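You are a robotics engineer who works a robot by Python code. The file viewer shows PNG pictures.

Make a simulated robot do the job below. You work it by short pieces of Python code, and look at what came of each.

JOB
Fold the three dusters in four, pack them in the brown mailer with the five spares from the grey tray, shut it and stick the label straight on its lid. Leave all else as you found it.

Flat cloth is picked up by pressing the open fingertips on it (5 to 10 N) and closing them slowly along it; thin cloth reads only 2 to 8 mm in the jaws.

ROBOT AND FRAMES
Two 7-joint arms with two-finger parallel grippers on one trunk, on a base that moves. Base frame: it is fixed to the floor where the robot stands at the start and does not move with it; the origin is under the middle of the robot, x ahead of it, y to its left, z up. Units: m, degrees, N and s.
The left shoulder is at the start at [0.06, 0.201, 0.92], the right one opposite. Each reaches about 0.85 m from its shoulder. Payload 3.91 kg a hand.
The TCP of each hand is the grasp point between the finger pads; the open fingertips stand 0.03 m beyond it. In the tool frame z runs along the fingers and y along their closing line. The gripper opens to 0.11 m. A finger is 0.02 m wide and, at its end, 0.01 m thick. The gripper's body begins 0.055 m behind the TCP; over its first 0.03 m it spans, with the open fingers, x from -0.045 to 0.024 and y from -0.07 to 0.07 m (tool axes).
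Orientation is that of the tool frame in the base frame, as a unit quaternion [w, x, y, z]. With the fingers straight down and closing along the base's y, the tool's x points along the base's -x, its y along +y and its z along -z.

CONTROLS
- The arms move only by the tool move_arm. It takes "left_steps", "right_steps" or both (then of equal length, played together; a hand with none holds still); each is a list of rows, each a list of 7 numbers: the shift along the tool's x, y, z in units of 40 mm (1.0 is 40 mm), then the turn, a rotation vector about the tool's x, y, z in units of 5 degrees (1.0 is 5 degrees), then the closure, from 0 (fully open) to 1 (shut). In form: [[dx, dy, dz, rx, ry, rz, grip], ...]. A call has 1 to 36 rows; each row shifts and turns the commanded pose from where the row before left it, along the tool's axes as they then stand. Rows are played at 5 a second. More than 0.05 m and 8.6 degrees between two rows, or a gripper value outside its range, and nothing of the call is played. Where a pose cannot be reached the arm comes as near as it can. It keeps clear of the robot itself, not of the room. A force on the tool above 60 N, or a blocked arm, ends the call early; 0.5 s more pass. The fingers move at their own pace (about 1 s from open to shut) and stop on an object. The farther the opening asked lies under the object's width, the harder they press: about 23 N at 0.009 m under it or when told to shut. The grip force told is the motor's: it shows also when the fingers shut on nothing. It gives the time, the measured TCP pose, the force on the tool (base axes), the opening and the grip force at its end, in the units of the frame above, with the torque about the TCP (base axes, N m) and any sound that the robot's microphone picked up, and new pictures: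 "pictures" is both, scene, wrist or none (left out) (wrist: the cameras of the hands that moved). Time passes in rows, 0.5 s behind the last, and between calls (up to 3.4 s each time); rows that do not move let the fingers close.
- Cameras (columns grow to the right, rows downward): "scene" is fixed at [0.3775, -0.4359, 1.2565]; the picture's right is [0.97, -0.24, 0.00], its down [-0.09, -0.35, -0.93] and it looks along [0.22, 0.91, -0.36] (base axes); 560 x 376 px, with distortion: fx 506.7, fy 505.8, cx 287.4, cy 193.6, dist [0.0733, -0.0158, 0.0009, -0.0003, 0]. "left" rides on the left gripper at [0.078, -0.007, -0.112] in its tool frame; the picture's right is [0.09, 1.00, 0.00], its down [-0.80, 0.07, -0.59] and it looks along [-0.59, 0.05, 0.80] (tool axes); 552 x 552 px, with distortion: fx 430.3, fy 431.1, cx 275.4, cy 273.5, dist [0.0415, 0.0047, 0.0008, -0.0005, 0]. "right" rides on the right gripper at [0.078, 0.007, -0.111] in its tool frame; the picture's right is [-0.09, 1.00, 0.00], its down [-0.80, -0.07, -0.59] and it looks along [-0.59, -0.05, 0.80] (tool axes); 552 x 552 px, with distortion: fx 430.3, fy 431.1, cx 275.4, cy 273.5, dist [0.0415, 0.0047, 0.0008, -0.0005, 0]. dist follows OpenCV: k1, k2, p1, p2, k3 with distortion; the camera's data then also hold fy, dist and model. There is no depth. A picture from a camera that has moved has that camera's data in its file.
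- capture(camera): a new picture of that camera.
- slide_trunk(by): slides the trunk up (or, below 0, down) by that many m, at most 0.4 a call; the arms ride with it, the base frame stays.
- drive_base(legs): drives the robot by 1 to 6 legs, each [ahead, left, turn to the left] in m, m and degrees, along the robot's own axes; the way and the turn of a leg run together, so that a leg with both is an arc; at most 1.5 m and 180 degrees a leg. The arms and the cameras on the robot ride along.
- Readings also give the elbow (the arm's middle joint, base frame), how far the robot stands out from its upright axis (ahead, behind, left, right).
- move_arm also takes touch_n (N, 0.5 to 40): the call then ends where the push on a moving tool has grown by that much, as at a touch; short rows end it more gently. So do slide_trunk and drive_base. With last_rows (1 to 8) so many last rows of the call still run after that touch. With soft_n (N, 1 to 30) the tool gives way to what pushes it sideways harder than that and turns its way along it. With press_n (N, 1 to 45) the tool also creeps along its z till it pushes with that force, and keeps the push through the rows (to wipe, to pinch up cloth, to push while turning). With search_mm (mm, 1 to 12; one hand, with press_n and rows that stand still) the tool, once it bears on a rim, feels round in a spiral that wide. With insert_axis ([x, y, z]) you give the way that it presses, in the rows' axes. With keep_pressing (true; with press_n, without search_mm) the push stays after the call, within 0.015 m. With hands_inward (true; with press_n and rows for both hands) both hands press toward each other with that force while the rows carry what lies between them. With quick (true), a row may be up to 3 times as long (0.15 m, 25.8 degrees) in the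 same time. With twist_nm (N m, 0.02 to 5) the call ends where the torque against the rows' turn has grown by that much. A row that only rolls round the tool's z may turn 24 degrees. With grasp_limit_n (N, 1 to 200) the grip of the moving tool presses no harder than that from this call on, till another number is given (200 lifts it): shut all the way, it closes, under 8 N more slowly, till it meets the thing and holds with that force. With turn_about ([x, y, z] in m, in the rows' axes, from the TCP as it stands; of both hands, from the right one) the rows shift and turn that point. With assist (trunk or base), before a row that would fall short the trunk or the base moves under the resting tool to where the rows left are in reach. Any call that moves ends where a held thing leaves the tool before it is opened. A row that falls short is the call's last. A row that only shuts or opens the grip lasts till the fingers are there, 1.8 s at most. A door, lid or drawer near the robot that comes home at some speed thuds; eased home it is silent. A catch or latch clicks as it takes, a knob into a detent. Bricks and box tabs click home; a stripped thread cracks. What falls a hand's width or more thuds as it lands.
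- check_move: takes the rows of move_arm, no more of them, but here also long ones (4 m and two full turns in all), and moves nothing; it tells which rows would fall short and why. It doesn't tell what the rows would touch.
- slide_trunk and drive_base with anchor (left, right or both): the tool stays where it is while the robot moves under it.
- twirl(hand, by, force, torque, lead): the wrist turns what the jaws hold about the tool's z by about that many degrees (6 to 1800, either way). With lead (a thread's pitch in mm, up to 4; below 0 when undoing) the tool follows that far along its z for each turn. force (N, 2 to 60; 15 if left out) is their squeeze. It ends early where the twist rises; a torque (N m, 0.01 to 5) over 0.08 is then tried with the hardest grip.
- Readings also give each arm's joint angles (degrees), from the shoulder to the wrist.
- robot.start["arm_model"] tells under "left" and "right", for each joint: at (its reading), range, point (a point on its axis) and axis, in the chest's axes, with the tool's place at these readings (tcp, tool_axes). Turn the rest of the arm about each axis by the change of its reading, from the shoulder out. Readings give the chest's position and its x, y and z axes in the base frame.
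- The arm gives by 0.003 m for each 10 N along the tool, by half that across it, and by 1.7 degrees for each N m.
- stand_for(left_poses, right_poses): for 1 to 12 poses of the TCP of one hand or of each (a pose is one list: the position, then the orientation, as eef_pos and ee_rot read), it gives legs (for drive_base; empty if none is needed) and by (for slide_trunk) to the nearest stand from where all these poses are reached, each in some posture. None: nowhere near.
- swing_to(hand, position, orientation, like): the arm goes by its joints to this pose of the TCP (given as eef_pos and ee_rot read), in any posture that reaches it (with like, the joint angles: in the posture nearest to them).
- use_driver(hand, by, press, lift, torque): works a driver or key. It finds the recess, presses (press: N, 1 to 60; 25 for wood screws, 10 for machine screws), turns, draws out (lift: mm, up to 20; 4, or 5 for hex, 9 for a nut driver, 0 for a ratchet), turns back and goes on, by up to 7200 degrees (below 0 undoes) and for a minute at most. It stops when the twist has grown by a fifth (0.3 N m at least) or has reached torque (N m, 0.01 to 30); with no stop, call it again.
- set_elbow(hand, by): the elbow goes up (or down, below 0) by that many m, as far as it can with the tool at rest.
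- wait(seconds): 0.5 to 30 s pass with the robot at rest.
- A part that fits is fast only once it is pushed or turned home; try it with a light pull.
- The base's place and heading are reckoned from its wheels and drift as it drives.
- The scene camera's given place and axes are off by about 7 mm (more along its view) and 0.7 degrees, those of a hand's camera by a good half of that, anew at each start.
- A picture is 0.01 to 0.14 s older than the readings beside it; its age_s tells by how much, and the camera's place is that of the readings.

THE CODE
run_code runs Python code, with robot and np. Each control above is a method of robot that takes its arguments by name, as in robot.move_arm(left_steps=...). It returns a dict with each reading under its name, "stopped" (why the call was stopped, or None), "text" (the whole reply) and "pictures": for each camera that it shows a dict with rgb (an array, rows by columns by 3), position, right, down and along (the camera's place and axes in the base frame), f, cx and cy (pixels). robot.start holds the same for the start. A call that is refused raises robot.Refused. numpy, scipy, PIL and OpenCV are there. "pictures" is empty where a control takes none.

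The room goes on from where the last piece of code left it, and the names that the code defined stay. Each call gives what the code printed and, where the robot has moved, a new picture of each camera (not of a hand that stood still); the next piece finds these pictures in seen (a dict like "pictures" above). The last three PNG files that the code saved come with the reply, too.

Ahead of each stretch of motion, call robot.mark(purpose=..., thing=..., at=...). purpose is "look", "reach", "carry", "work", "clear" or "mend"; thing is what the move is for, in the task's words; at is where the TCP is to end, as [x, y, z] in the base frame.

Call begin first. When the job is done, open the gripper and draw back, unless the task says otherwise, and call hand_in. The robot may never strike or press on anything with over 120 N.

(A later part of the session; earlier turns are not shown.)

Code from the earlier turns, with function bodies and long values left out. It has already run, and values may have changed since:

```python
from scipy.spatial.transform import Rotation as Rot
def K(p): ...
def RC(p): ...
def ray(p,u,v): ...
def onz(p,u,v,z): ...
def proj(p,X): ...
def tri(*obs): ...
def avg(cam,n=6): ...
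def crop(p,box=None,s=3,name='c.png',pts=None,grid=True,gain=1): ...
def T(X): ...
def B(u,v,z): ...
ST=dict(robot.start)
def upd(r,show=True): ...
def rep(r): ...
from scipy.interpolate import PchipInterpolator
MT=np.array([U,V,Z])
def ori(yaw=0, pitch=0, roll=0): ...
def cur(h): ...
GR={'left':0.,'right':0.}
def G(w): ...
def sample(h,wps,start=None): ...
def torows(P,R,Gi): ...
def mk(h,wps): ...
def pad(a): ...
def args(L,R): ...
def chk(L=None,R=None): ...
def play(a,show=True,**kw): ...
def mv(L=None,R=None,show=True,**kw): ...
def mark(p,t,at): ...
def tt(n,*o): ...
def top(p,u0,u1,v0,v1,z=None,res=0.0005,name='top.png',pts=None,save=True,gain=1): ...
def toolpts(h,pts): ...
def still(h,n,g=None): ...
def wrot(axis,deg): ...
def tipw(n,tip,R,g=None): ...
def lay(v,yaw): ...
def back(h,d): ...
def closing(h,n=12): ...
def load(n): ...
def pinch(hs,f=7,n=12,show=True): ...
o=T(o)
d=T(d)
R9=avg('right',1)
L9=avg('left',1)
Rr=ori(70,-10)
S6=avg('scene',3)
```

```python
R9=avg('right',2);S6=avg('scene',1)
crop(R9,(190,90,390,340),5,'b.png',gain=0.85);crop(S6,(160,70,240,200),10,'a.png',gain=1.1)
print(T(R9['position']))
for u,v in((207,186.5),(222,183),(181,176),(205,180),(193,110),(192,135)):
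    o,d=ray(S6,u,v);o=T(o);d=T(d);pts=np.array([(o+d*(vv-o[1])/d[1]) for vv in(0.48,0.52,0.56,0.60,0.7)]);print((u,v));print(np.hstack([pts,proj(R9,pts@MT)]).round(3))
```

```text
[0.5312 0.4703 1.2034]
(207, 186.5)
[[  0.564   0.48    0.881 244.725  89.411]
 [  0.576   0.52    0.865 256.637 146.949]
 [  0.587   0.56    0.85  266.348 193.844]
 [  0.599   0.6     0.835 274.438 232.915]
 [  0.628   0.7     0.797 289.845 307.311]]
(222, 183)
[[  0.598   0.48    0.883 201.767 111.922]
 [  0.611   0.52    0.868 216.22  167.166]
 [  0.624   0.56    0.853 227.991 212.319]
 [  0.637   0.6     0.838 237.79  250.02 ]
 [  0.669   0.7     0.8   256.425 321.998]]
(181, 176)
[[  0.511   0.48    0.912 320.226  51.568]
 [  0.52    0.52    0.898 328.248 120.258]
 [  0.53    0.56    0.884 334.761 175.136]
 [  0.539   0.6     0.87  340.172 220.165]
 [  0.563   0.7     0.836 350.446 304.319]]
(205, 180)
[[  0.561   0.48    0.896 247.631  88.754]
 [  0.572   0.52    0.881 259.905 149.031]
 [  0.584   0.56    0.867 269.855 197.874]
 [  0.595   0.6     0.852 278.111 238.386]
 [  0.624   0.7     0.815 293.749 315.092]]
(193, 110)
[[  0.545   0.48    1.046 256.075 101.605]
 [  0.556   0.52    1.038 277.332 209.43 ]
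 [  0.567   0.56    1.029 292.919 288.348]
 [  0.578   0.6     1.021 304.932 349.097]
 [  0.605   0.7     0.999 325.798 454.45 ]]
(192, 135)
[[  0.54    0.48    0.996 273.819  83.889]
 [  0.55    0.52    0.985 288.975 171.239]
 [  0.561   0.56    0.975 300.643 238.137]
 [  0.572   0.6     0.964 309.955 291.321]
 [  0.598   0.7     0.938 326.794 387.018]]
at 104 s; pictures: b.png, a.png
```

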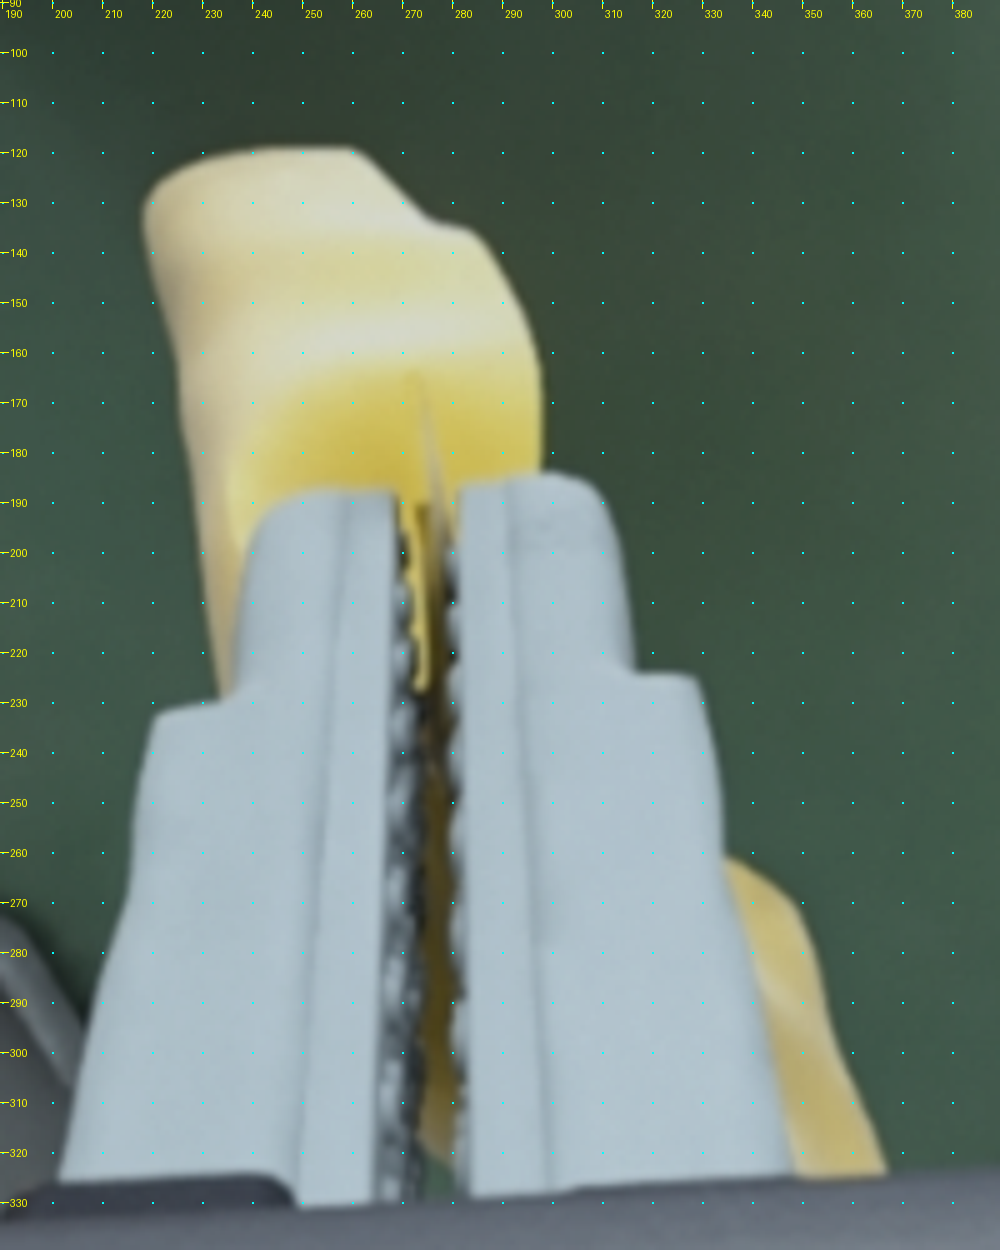

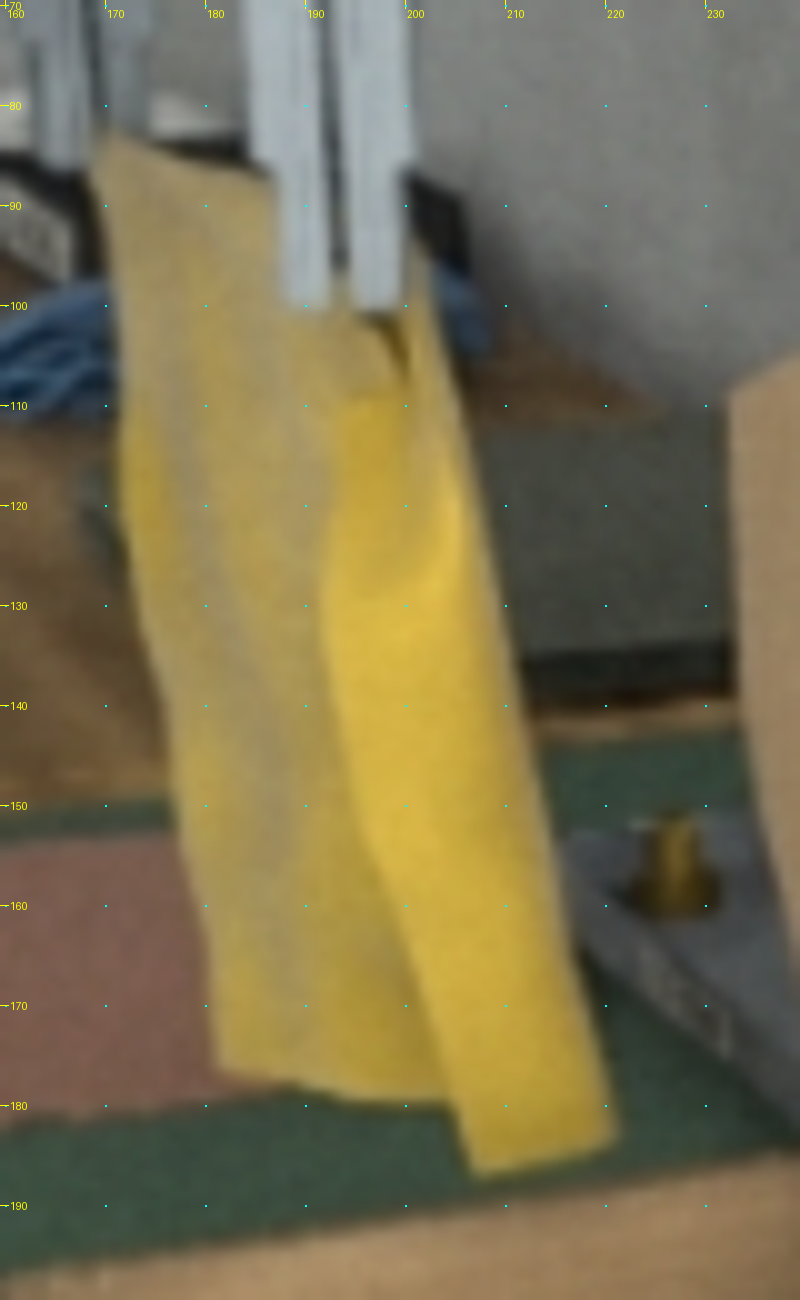

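```python
pth=((7,.40,1.035,0),(3,.432,1.008,3),(3,.485,.972,8),(3,.535,.937,12),(3,.56,.915,15))
L=[tipw(n,(u,0.722,z),wrot((0,1,0),-t)@ori(-90)) for n,u,z,t in pth]
R=[tipw(n,(u,0.521,z-0.022),wrot((0,1,0),-t)@ori(90)) for n,u,z,t in pth]
chk(L,R)
mark('work','yellow duster',R[-1][1])
r=mv(L,R)
S6=avg('scene',2);crop(S6,(110,120,250,240),7,'a.png',gain=1.2)
top(avg('right',1),0.38,0.66,0.44,0.78,name='b.png',res=.0004);top(avg('left',1),0.38,0.66,0.44,0.78,name='c.png',res=.0004)
```

```text
left_steps 19 max step 0.041600000000000005 1.6500000000000001
right_steps 19 max step 0.042 3.2
every row is in reach
t 107.9 stopped: None
  left T [0.5525 0.7235 0.9434] F [ 0.3 -1.2 -0.3] w 0.0026 gf 23.0 q [-7.0, 42.6, 21.6, 102.2, -58.4, 46.9, -24.4]
  right T [0.5529 0.5186 0.9219] F [-0.1  1.5  0.1] w 0.0027 gf 20.7 q [-5.1, 36.4, 5.5, 107.4, -49.1, 33.9, -43.1]
  > left joints allow a turn about the tool's z of: [150.0, -290.0]
  > right joints allow a turn about the tool's z of: [310.0, -140.0]
at 108 s; pictures: scene, right, left, a.png, b.png, c.png
```

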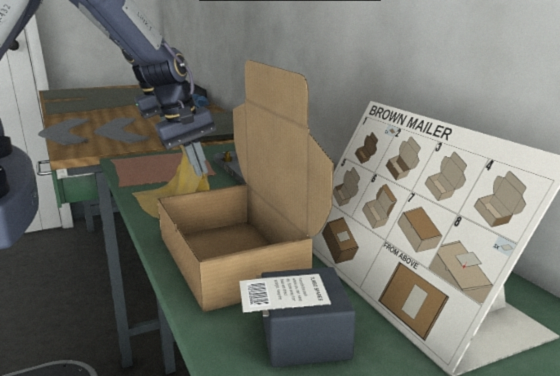

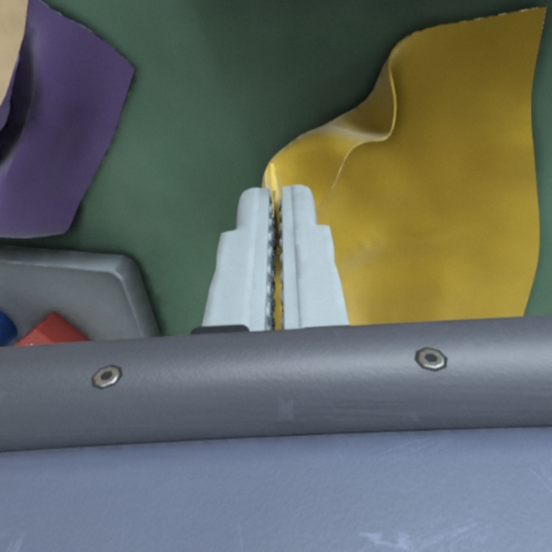

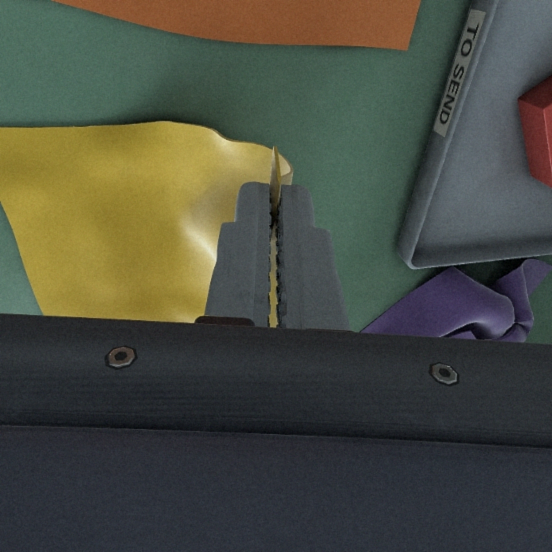

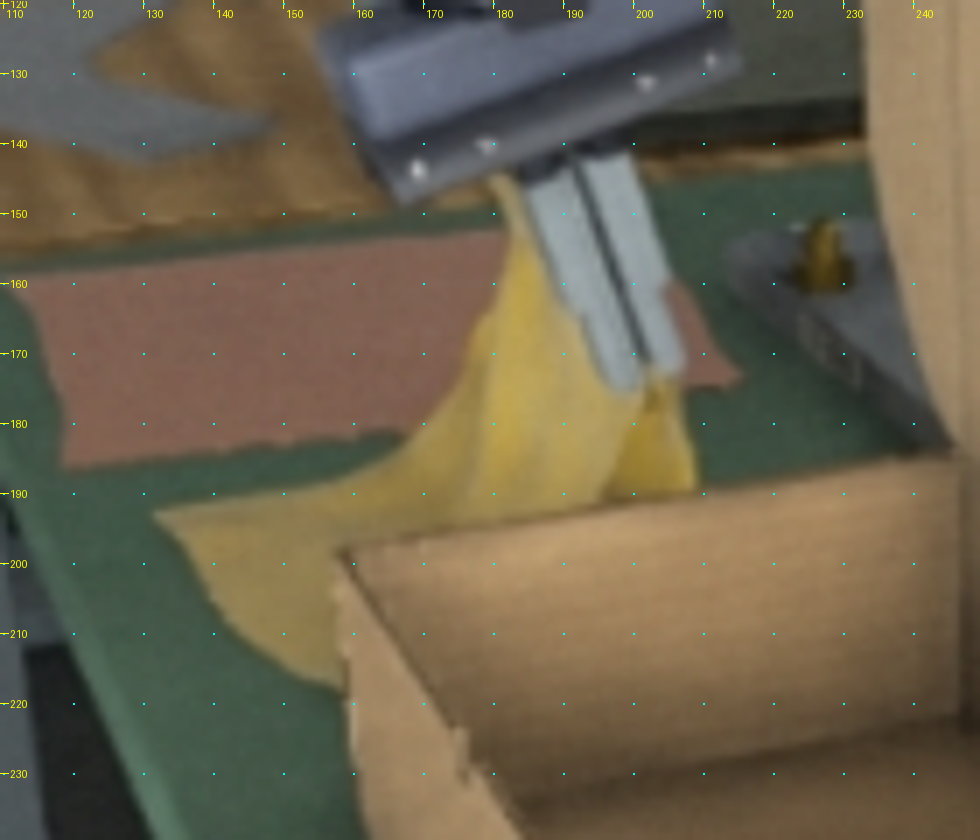

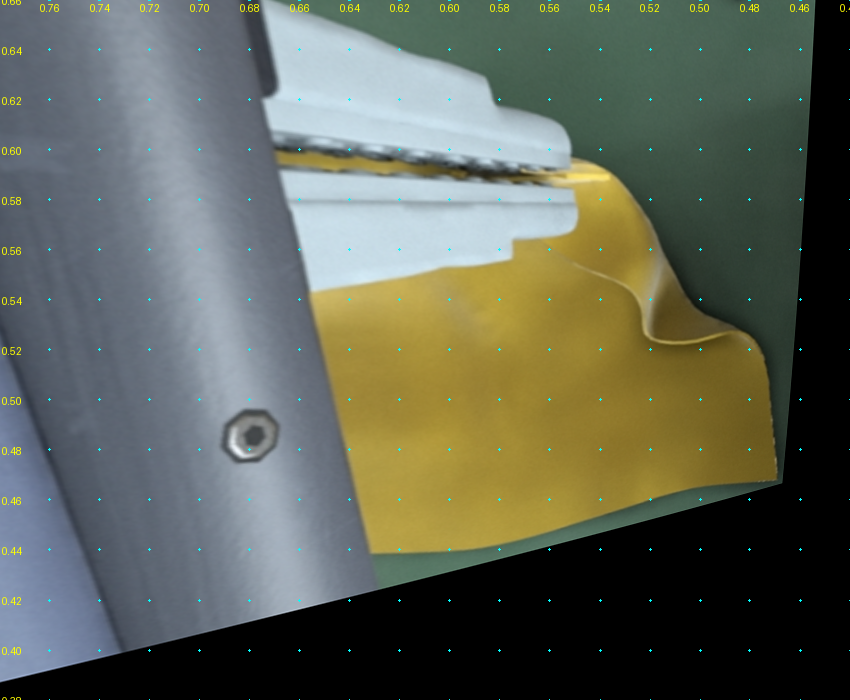

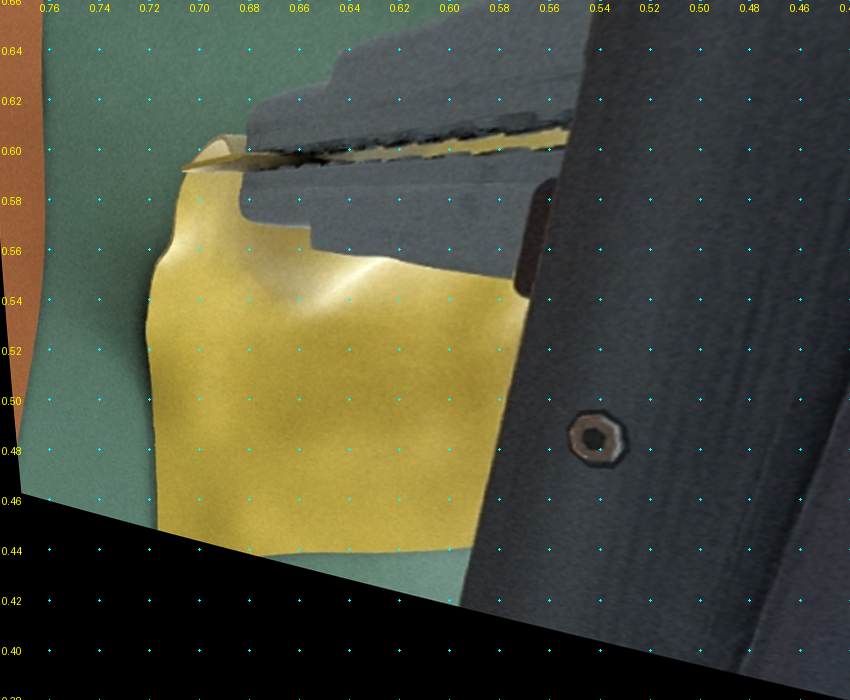

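```python
def lean(t,yaw): return wrot((0,1,0),-t)@ori(yaw)
L=[tipw(3,(0.562,0.712,0.893),lean(15,-86)),tipw(3,(0.53,0.706,0.868),lean(12,-83)),tipw(3,(0.497,0.70,0.842),lean(8,-83)),tipw(3,(0.470,0.697,0.819),lean(5,-83))]
R=[tipw(3,(0.585,0.512,0.884),lean(24,92)),tipw(3,(0.557,0.507,0.864),lean(18,97)),tipw(3,(0.525,0.501,0.841),lean(10,97)),tipw(3,(0.498,0.498,0.819),lean(5,97))]
chk(L,R)
mark('work','yellow duster',R[-1][1])
r=mv(L,R)
top(avg('right',1),0.38,0.66,0.44,0.78,name='b.png',res=.0004,gain=1.3);top(avg('left',1),0.38,0.66,0.44,0.78,name='c.png',res=.0004)
```

```text
left_steps 12 max step 0.0152 1.4000000000000001
right_steps 12 max step 0.0128 3.15
every row is in reach
t 110.7 stopped: None
  left T [0.4672 0.6978 0.8487] F [ 0.3 -0.2  0. ] w 0.0026 gf 23.3 q [-11.7, 52.7, 16.9, 110.5, -62.0, 39.5, -4.7]
  right T [0.4951 0.4976 0.8486] F [-0.1  0.5 -0.1] w 0.0027 gf 20.6 q [0.4, 42.5, 4.3, 113.3, -52.0, 29.7, -48.9]
  > left joints allow a turn about the tool's z of: [170.0, -280.0]
  > right joints allow a turn about the tool's z of: [320.0, -140.0]
at 111 s; pictures: scene, right, left, b.png, c.png
```

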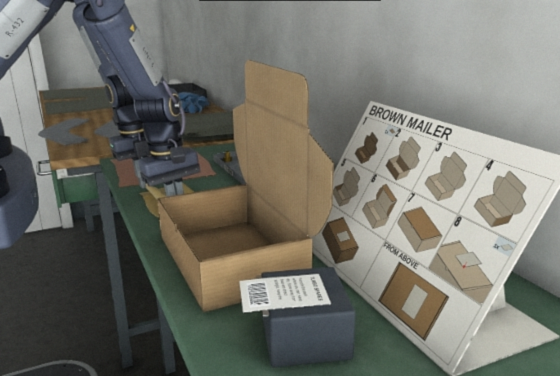

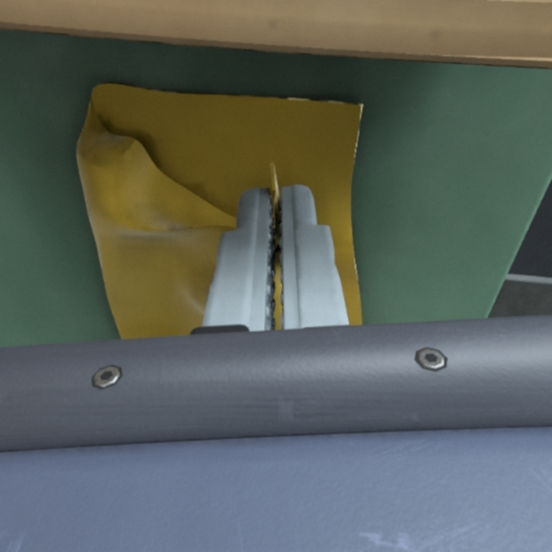

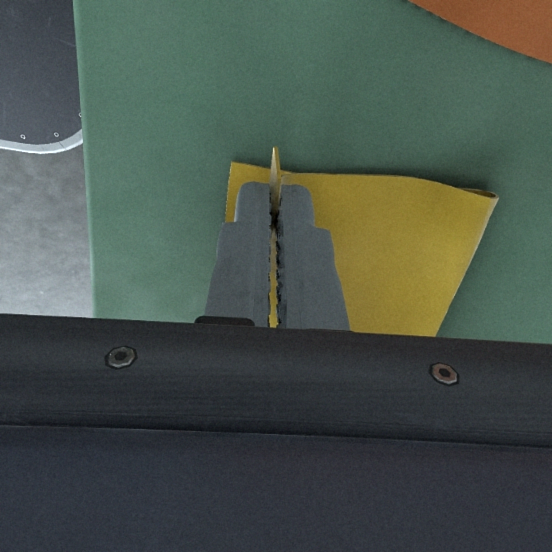

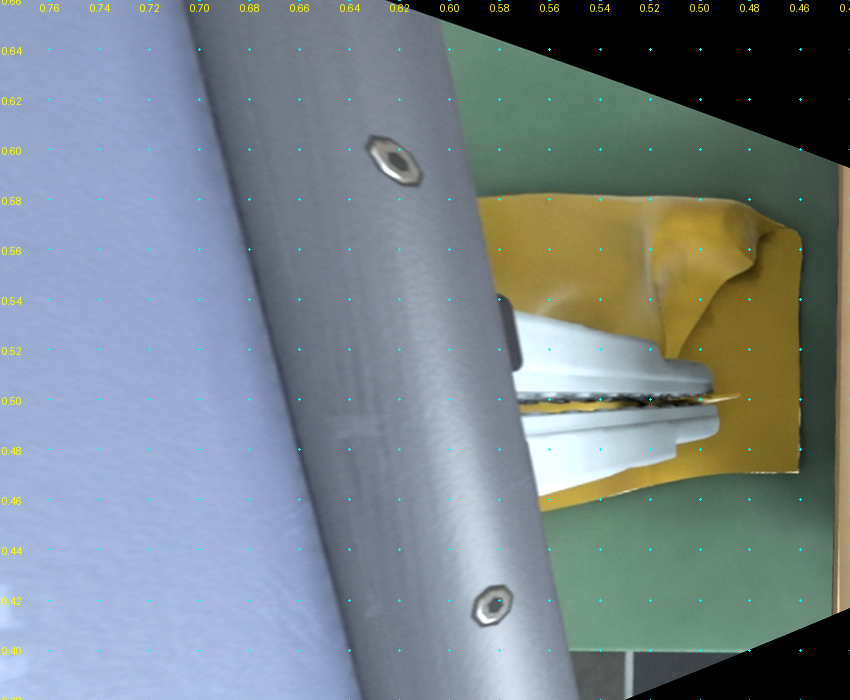

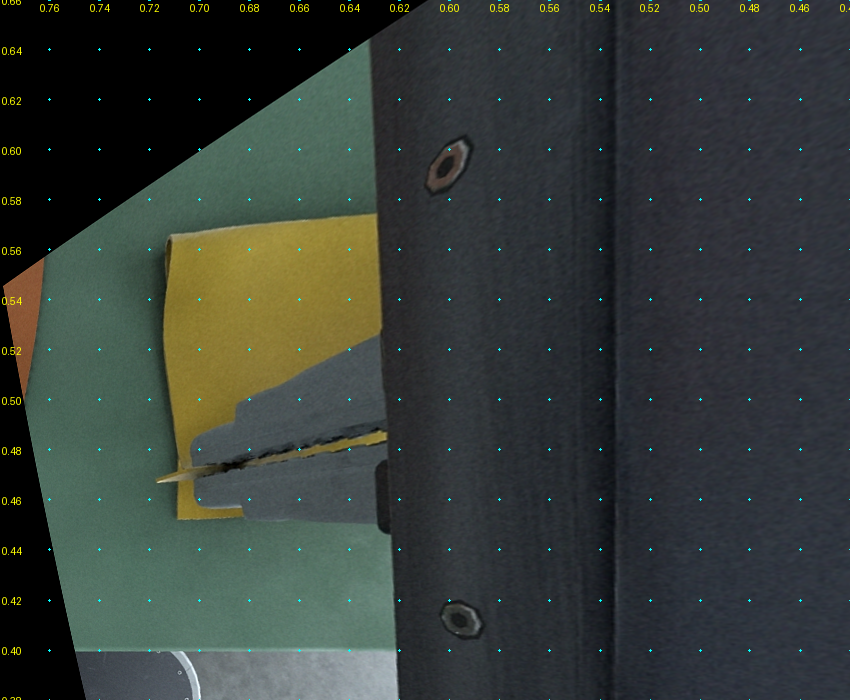

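```python
L=[tipw(3,(0.482,0.695,0.826),lean(0,-83)),tipw(3,(0.482,0.695,0.820),lean(0,-83),G(0.035)),tipw(2,(0.482,0.697,0.83),lean(0,-83),G(0.04)),tipw(6,(0.50,0.73,0.94),lean(0,-85),G(0.06))]
R=[tipw(3,(0.508,0.495,0.826),lean(0,97)),tipw(3,(0.508,0.495,0.820),lean(0,97),G(0.035)),tipw(2,(0.508,0.495,0.83),lean(0,97),G(0.04)),tipw(6,(0.51,0.50,0.94),lean(0,90),G(0.06))]
mark('clear','yellow duster',R[-1][1])
r=mv(L,R)
top(avg('right',1),0.38,0.66,0.44,0.78,name='b.png',res=.0004,gain=1.1);top(avg('left',1),0.38,0.66,0.44,0.78,name='c.png',res=.0004)
```

```text
t 114.0 stopped: None
  left T [0.5008 0.7299 0.9701] F [ 0.3  0.3 -0.1] w 0.0602 gf 0.0 q [-1.4, 40.4, 30.7, 100.8, -43.3, 61.7, -29.4]
  right T [0.5102 0.5002 0.97  ] F [-0.2  0.1 -0.4] w 0.06 gf 0.2 q [2.1, 30.7, 15.0, 103.5, -33.7, 55.9, -58.4]
  > left joints allow a turn about the tool's z of: [160.0, -280.0]
  > right joints allow a turn about the tool's z of: [310.0, -130.0]
at 114 s; pictures: scene, right, left, b.png, c.png
```

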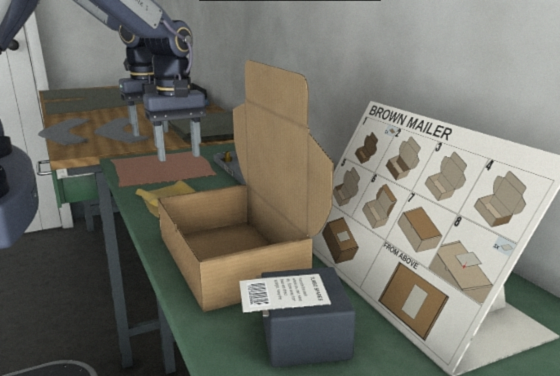

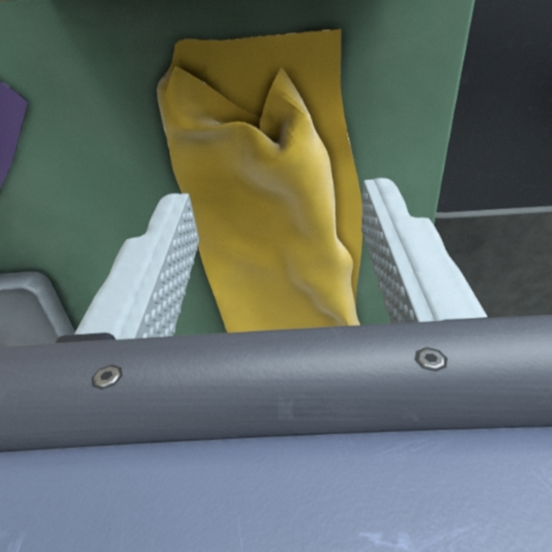

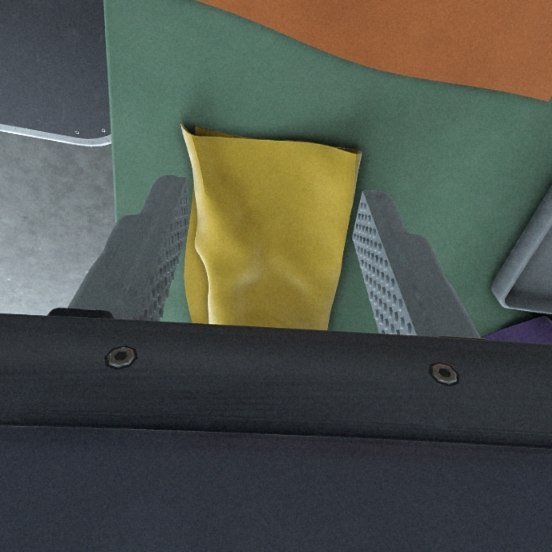

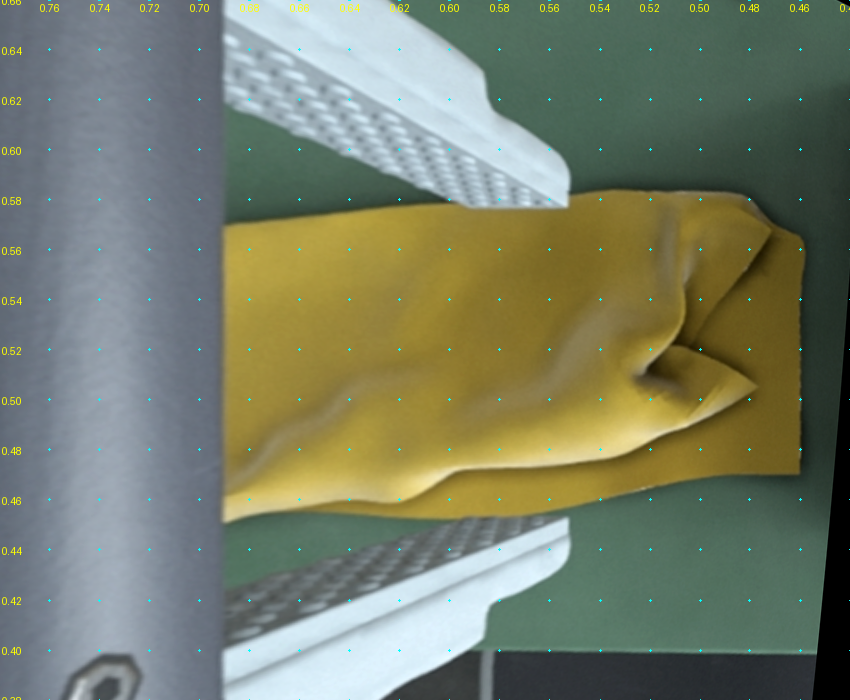

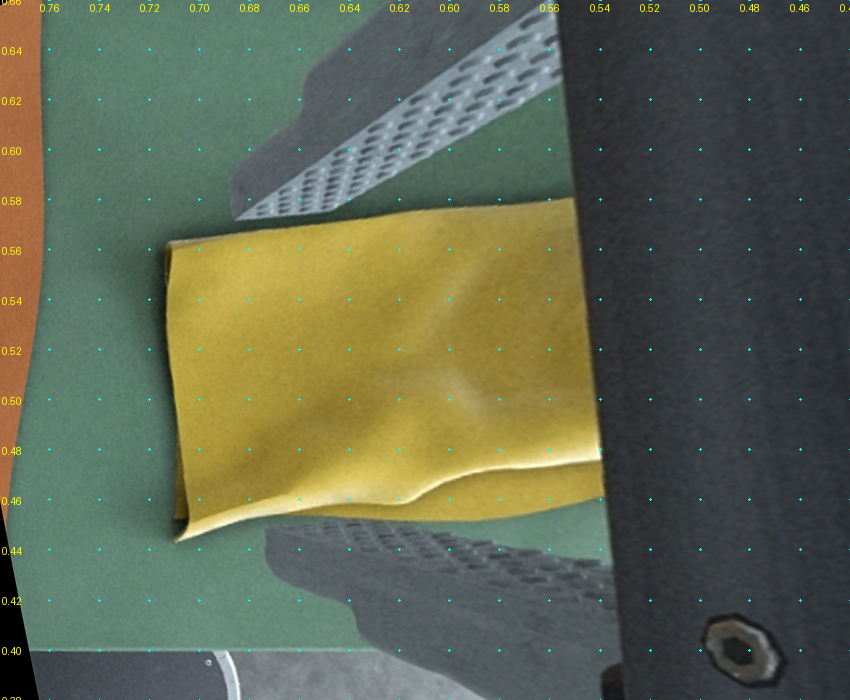

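```python
L=[(7,(0.555,0.96,0.94),ori(-93.6),G(0.05)),(4,(0.5555,0.972,0.885),None,None)]
R=[(8,(0.545,0.785,0.94),ori(86.4),G(0.05)),(3,(0.545,0.802,0.885),None,None)]
chk(L,R)
mark('reach','orange duster',(0.545,0.802,0.832))
r=mv(L,R)
top(avg('right',1),0.38,0.74,0.72,1.06,name='b.png');top(avg('left',1),0.38,0.74,0.72,1.06,name='c.png')
```

```text
left_steps 11 max step 0.0516 1.25
right_steps 11 max step 0.0556 0.5
every row is in reach
Traceback (most recent call last):
  File "code34", line 6, in <module>
    r=mv(L,R)
  File "code7", line 52, in mv
    def mv(L=None,R=None,show=True,**kw): return play(args(L,R),show,**kw)
                                                 ~~~~^^^^^^^^^^^^^^^^^^^^^
  File "code7", line 48, in play
    r=robot.move_arm(**a,**kw)
Refused: row 1 steps farther than a row can; nothing moved
at 114 s; pictures: scene
```

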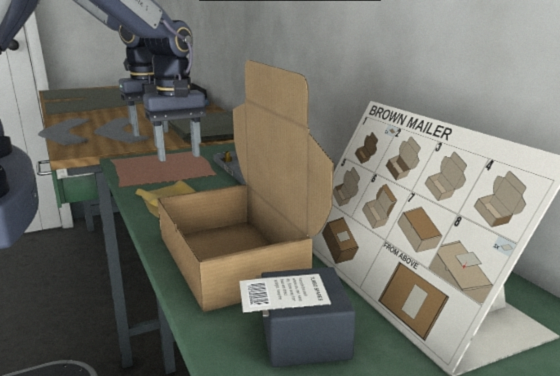

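```python
from scipy.interpolate import CubicHermiteSpline
def sample(h,wps,start=None,k=1.):
    p,R=cur(h) if start is None else start[:2];g=GR[h]
    ts=[0];P=[p];Rs=[R];Gs=[g]
    for n,pp,RR,gg in wps:
        ts.append(ts[-1]+n);P.append(P[-1] if pp is None else np.array(pp,float));Rs.append(Rs[-1] if RR is None else RR);Gs.append(Gs[-1] if gg is None else gg)
    t=np.linspace(0,ts[-1],int(np.ceil(ts[-1]*k-1e-9))+1);P=np.array(P)
    D=PchipInterpolator(ts,P).derivative()(ts);D[0]*=0.35;D[-1]*=0.35
    Pi=CubicHermiteSpline(ts,P,D)(t)
    Gi=np.interp(t,ts,Gs);Ri=[]
    for x in t:
        i=min(np.searchsorted(ts,x,side='right')-1,len(ts)-2);s=(x-ts[i])/(ts[i+1]-ts[i])
        Ri.append(Rs[i]@Rot.from_rotvec(s*Rot.from_matrix(Rs[i].T@Rs[i+1]).as_rotvec()).as_matrix())
    return list(Pi),Ri,list(Gi)
def args(L,R):
    n=max(sum(w[0] for w in W) for W in(L,R) if W)
    for extra in range(40):
        k=(n+extra)/n;a={}
        if L: a['left_steps']=torows(*sample('left',L,k=k))
        if R: a['right_steps']=torows(*sample('right',R,k=k))
        v=np.vstack(list(a.values()))
        if np.linalg.norm(v[:,:3],axis=1).max()*.04<0.049 and np.linalg.norm(v[:,3:6],axis=1).max()*5<8.5: break
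    return pad(a)
chk(L,R)
mark('reach','orange duster',(0.545,0.802,0.832))
r=mv(L,R)
top(avg('right',1),0.38,0.74,0.72,1.06,name='b.png');top(avg('left',1),0.38,0.74,0.72,1.06,name='c.png')
```

```text
left_steps 11 max step 0.044800000000000006 1.25
right_steps 11 max step 0.0468 0.5
every row is in reach
t 117.2 stopped: None
  left T [0.5544 0.9723 0.8852] F [0.4 0.  0.1] w 0.0512 gf 0.0 q [30.0, 42.1, 26.1, 94.6, -48.4, 53.7, -71.2]
  right T [0.5463 0.8025 0.884 ] F [-0.2  0.2  0.1] w 0.0509 gf 0.1 q [-29.0, 69.8, 14.7, 67.8, -35.0, 61.1, -29.2]
  > left joints allow a turn about the tool's z of: [110.0, -320.0]
  > right joints allow a turn about the tool's z of: [250.0, -150.0]
at 117 s; pictures: scene, right, left, b.png, c.png
```

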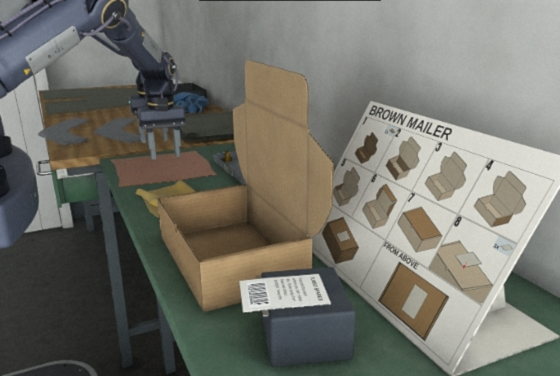

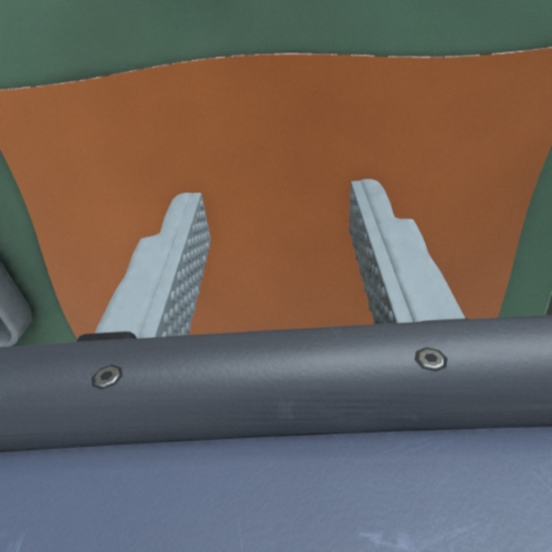

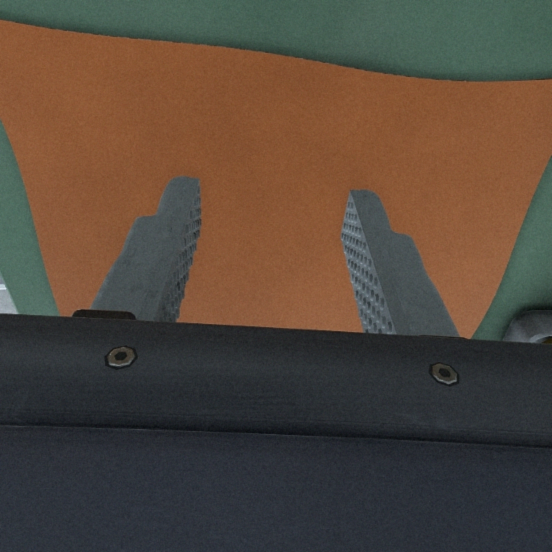

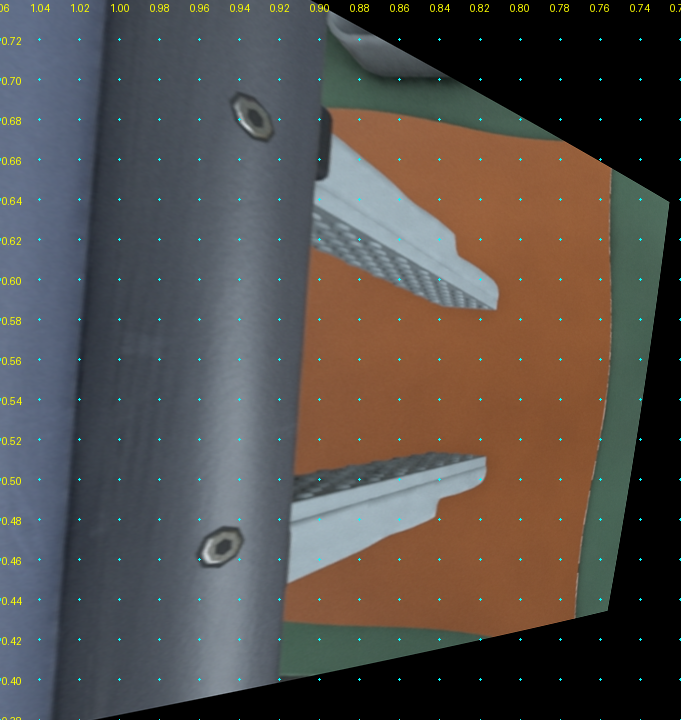

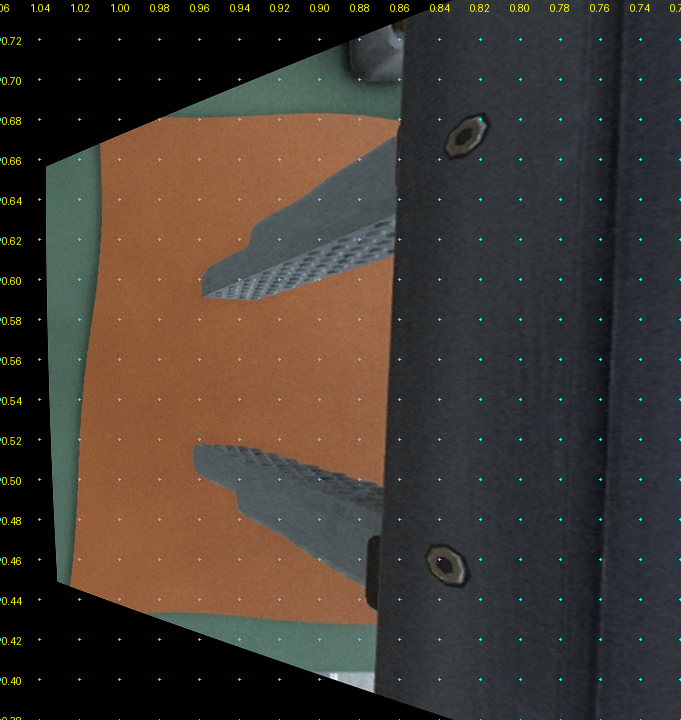

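```python
r=mv([(4,(0.556,0.972,0.838),ori(-93.6),None)],[(4,(0.5445,0.802,0.838),ori(86.4),None)],show=False)
mark('work','orange duster',(0.46,0.806,0.845))
r=pinch(['left','right'],f=7,n=6)
ok=all(0.001<ST[h+'_gripper_width']<0.007 for h in('left','right'));print(ok)
if ok:
    n_=np.array([np.cos(np.radians(-3.6)),np.sin(np.radians(-3.6))])
    def lay1(c,yaw):
        W=[]
        for n,d,z,t in ((2,0,.812,0),(7,.04,.925,0),(2,.042,.921,3),(2,.018,.906,7),(3,-.02,.882,13),(3,-.053,.848,19),(3,-.081,.815,24)):
            W.append(tipw(n,(*(np.array(c)+d*n_),z),wrot((-n_[1],n_[0],0),-t)@ori(yaw)))
        return W
    L=lay1((0.556,0.972),-93.6);R=lay1((0.5445,0.802),86.4);chk(L,R)
    r=mv(L,R)
```

```text
t 120.0 stopped: None
  left T [0.5559 0.9715 0.8315] F [ 0.3 -0.3  8.9] w 0.0498 gf 0.1 q [29.7, 48.5, 22.4, 93.8, -52.5, 47.5, -68.9]
  right T [0.5452 0.8022 0.8316] F [ 0.7 -0.   8.7] w 0.0497 gf 0.0 q [-28.1, 75.1, 13.0, 67.7, -36.5, 55.2, -28.5]
  > left joints allow a turn about the tool's z of: [110.0, -320.0]
  > right joints allow a turn about the tool's z of: [250.0, -150.0]
t 125.1 stopped: None
  left T [0.5568 0.9717 0.8314] F [ 0.6 -0.3  8.5] w 0.0023 gf 18.4 q [29.7, 48.6, 22.4, 93.6, -52.4, 47.5, -69.1]
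  right T [0.5451 0.802  0.8317] F [1.1 0.7 5. ] w 0.0024 gf 14.9 q [-28.0, 74.9, 12.9, 68.1, -36.4, 54.8, -28.3]
  > left joints allow a turn about the tool's z of: [110.0, -320.0]
  > right joints allow a turn about the tool's z of: [250.0, -150.0]
True
left_steps 22 max step 0.024 2.0
right_steps 22 max step 0.024 2.0
every row is in reach
t 130.0 stopped: None
  left T [0.4619 0.9771 0.8404] F [ 0.4 -0.5  0.2] w 0.0023 gf 18.0 q [42.2, 34.3, 19.6, 128.8, -129.1, 18.8, 0.6]
  right T [0.4511 0.8074 0.8388] F [ 0.   0.6 -0.2] w 0.0023 gf 14.5 q [-56.8, 67.0, -7.4, 98.7, -58.7, 29.4, 18.0]
  > left joints allow a turn about the tool's z of: [210.0, -240.0]
  > right joints allow a turn about the tool's z of: [240.0, -200.0]
at 130 s; pictures: scene, right, left
```

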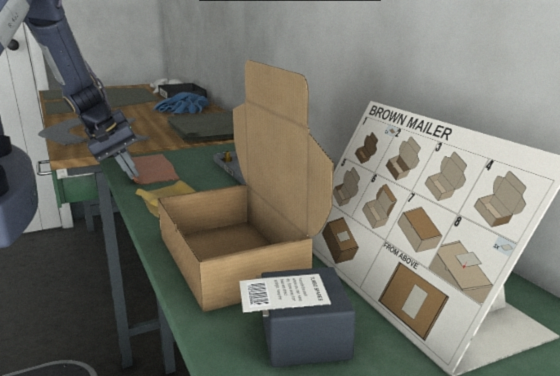

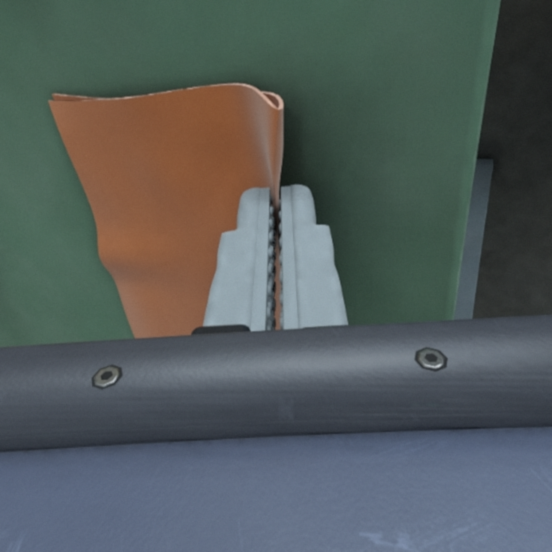

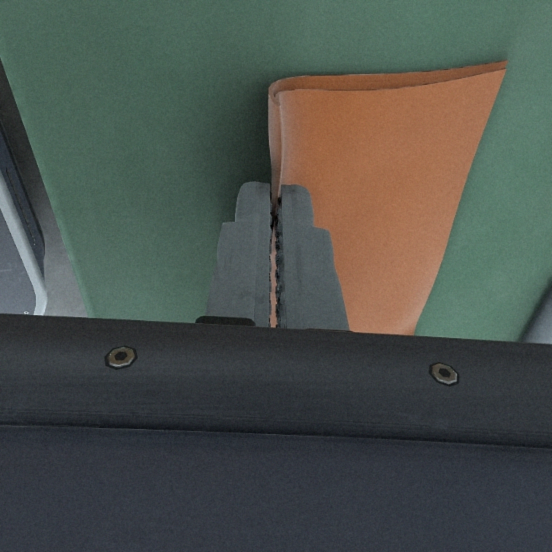

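```python
L=[(2,None,None,G(0.018)),(3,back('left',0.035),None,G(0.02)),(6,(0.50,1.03,0.96),ori(-93.6),None),(8,(0.52,1.06,1.03),ori(-93.6),G(0.05))]
R=[(2,None,None,G(0.018)),(3,back('right',0.035),None,G(0.02)),(6,(0.48,0.83,0.95),ori(55),None),(8,(0.51,0.888,0.93),ori(-3.6),G(0.05))]
chk(L,R)
mark('clear','orange duster',(0.51,0.888,0.93))
r=mv(L,R)
top(avg('right',2),0.40,0.68,0.72,1.06,name='a.png',res=.0004)
```

```text
left_steps 19 max step 0.0232 4.0
right_steps 19 max step 0.02 7.35
every row is in reach
t 135.1 stopped: None
  left T [0.5204 1.0607 1.0301] F [0.4 0.  0.1] w 0.0505 gf 0.0 q [35.7, 22.1, 24.6, 89.0, -30.8, 68.8, -95.1]
  right T [0.5103 0.8894 0.9298] F [ 0.2  0.1 -0.2] w 0.0499 gf 0.0 q [-48.4, 72.3, -2.8, 56.3, -12.2, 66.7, 56.5]
  > left joints allow a turn about the tool's z of: [80.0, -320.0]
  > right joints allow a turn about the tool's z of: [140.0, -250.0]
at 135 s; pictures: scene, right, left, a.png
```

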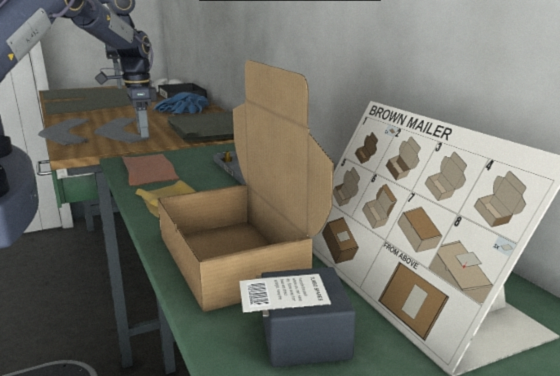

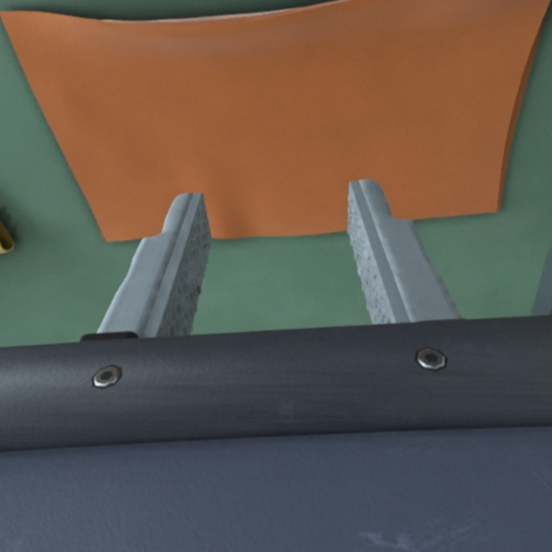

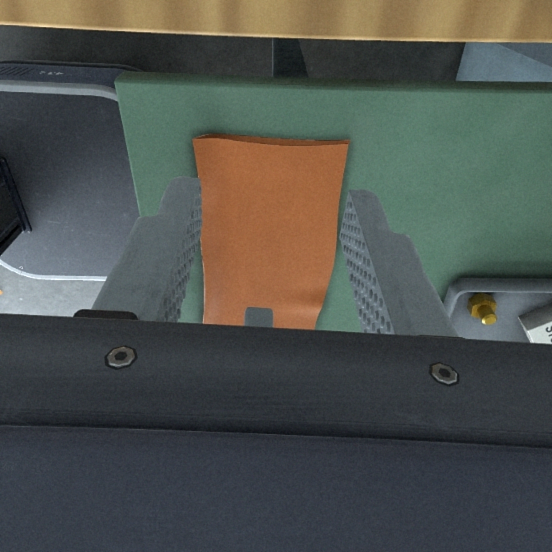

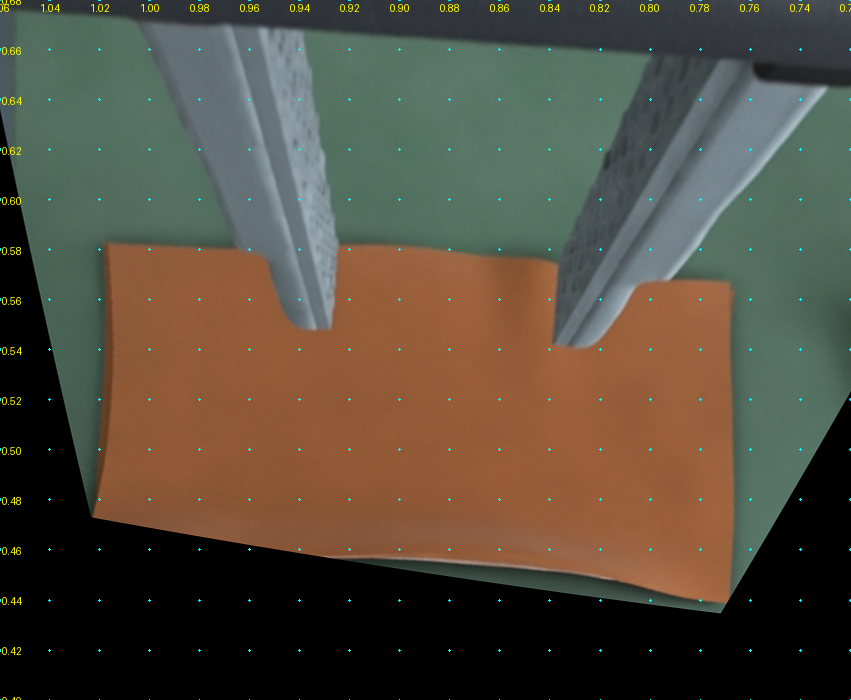

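```python
mark('reach','orange duster',(0.536,0.8915,0.832))
r=mv(None,[(6,(0.536,0.8915,0.839),ori(-3.6),G(0.05))],show=False)
mark('work','orange duster',(0.536,0.8915,0.832))
r=pinch(['right'],f=7,n=8)
crop(avg('right',1),(100,0,450,345),3,'a.png',gain=1.3);crop(avg('left',1),(150,120,400,345),4,'b.png');crop(avg('scene',3),(100,130,220,210),9,'c.png',gain=1.3)
```

```text
t 137.7 stopped: None
  left T [0.52   1.0604 1.0299] F [0.4 0.  0.2] w 0.0505 gf 0.2 q [35.7, 22.2, 24.6, 89.0, -30.8, 68.8, -95.1]
  right T [0.5355 0.8916 0.8323] F [0.3 0.3 7.7] w 0.0499 gf 0.0 q [-44.2, 84.5, -3.4, 49.4, -12.5, 60.4, 54.0]
  > right joints allow a turn about the tool's z of: [130.0, -240.0]
t 142.2 stopped: None
  left T [0.5203 1.0605 1.0299] F [ 0.5 -0.   0.2] w 0.0505 gf 0.1 q [35.7, 22.2, 24.6, 88.9, -30.8, 68.8, -95.1]
  right T [0.536  0.8915 0.8326] F [ 1.2 -0.3  7.9] w 0.0035 gf 23.5 q [-44.2, 84.5, -3.4, 49.4, -12.3, 60.3, 54.1]
  > right joints allow a turn about the tool's z of: [130.0, -240.0]
at 142 s; pictures: scene, right, a.png, b.png, c.png
```

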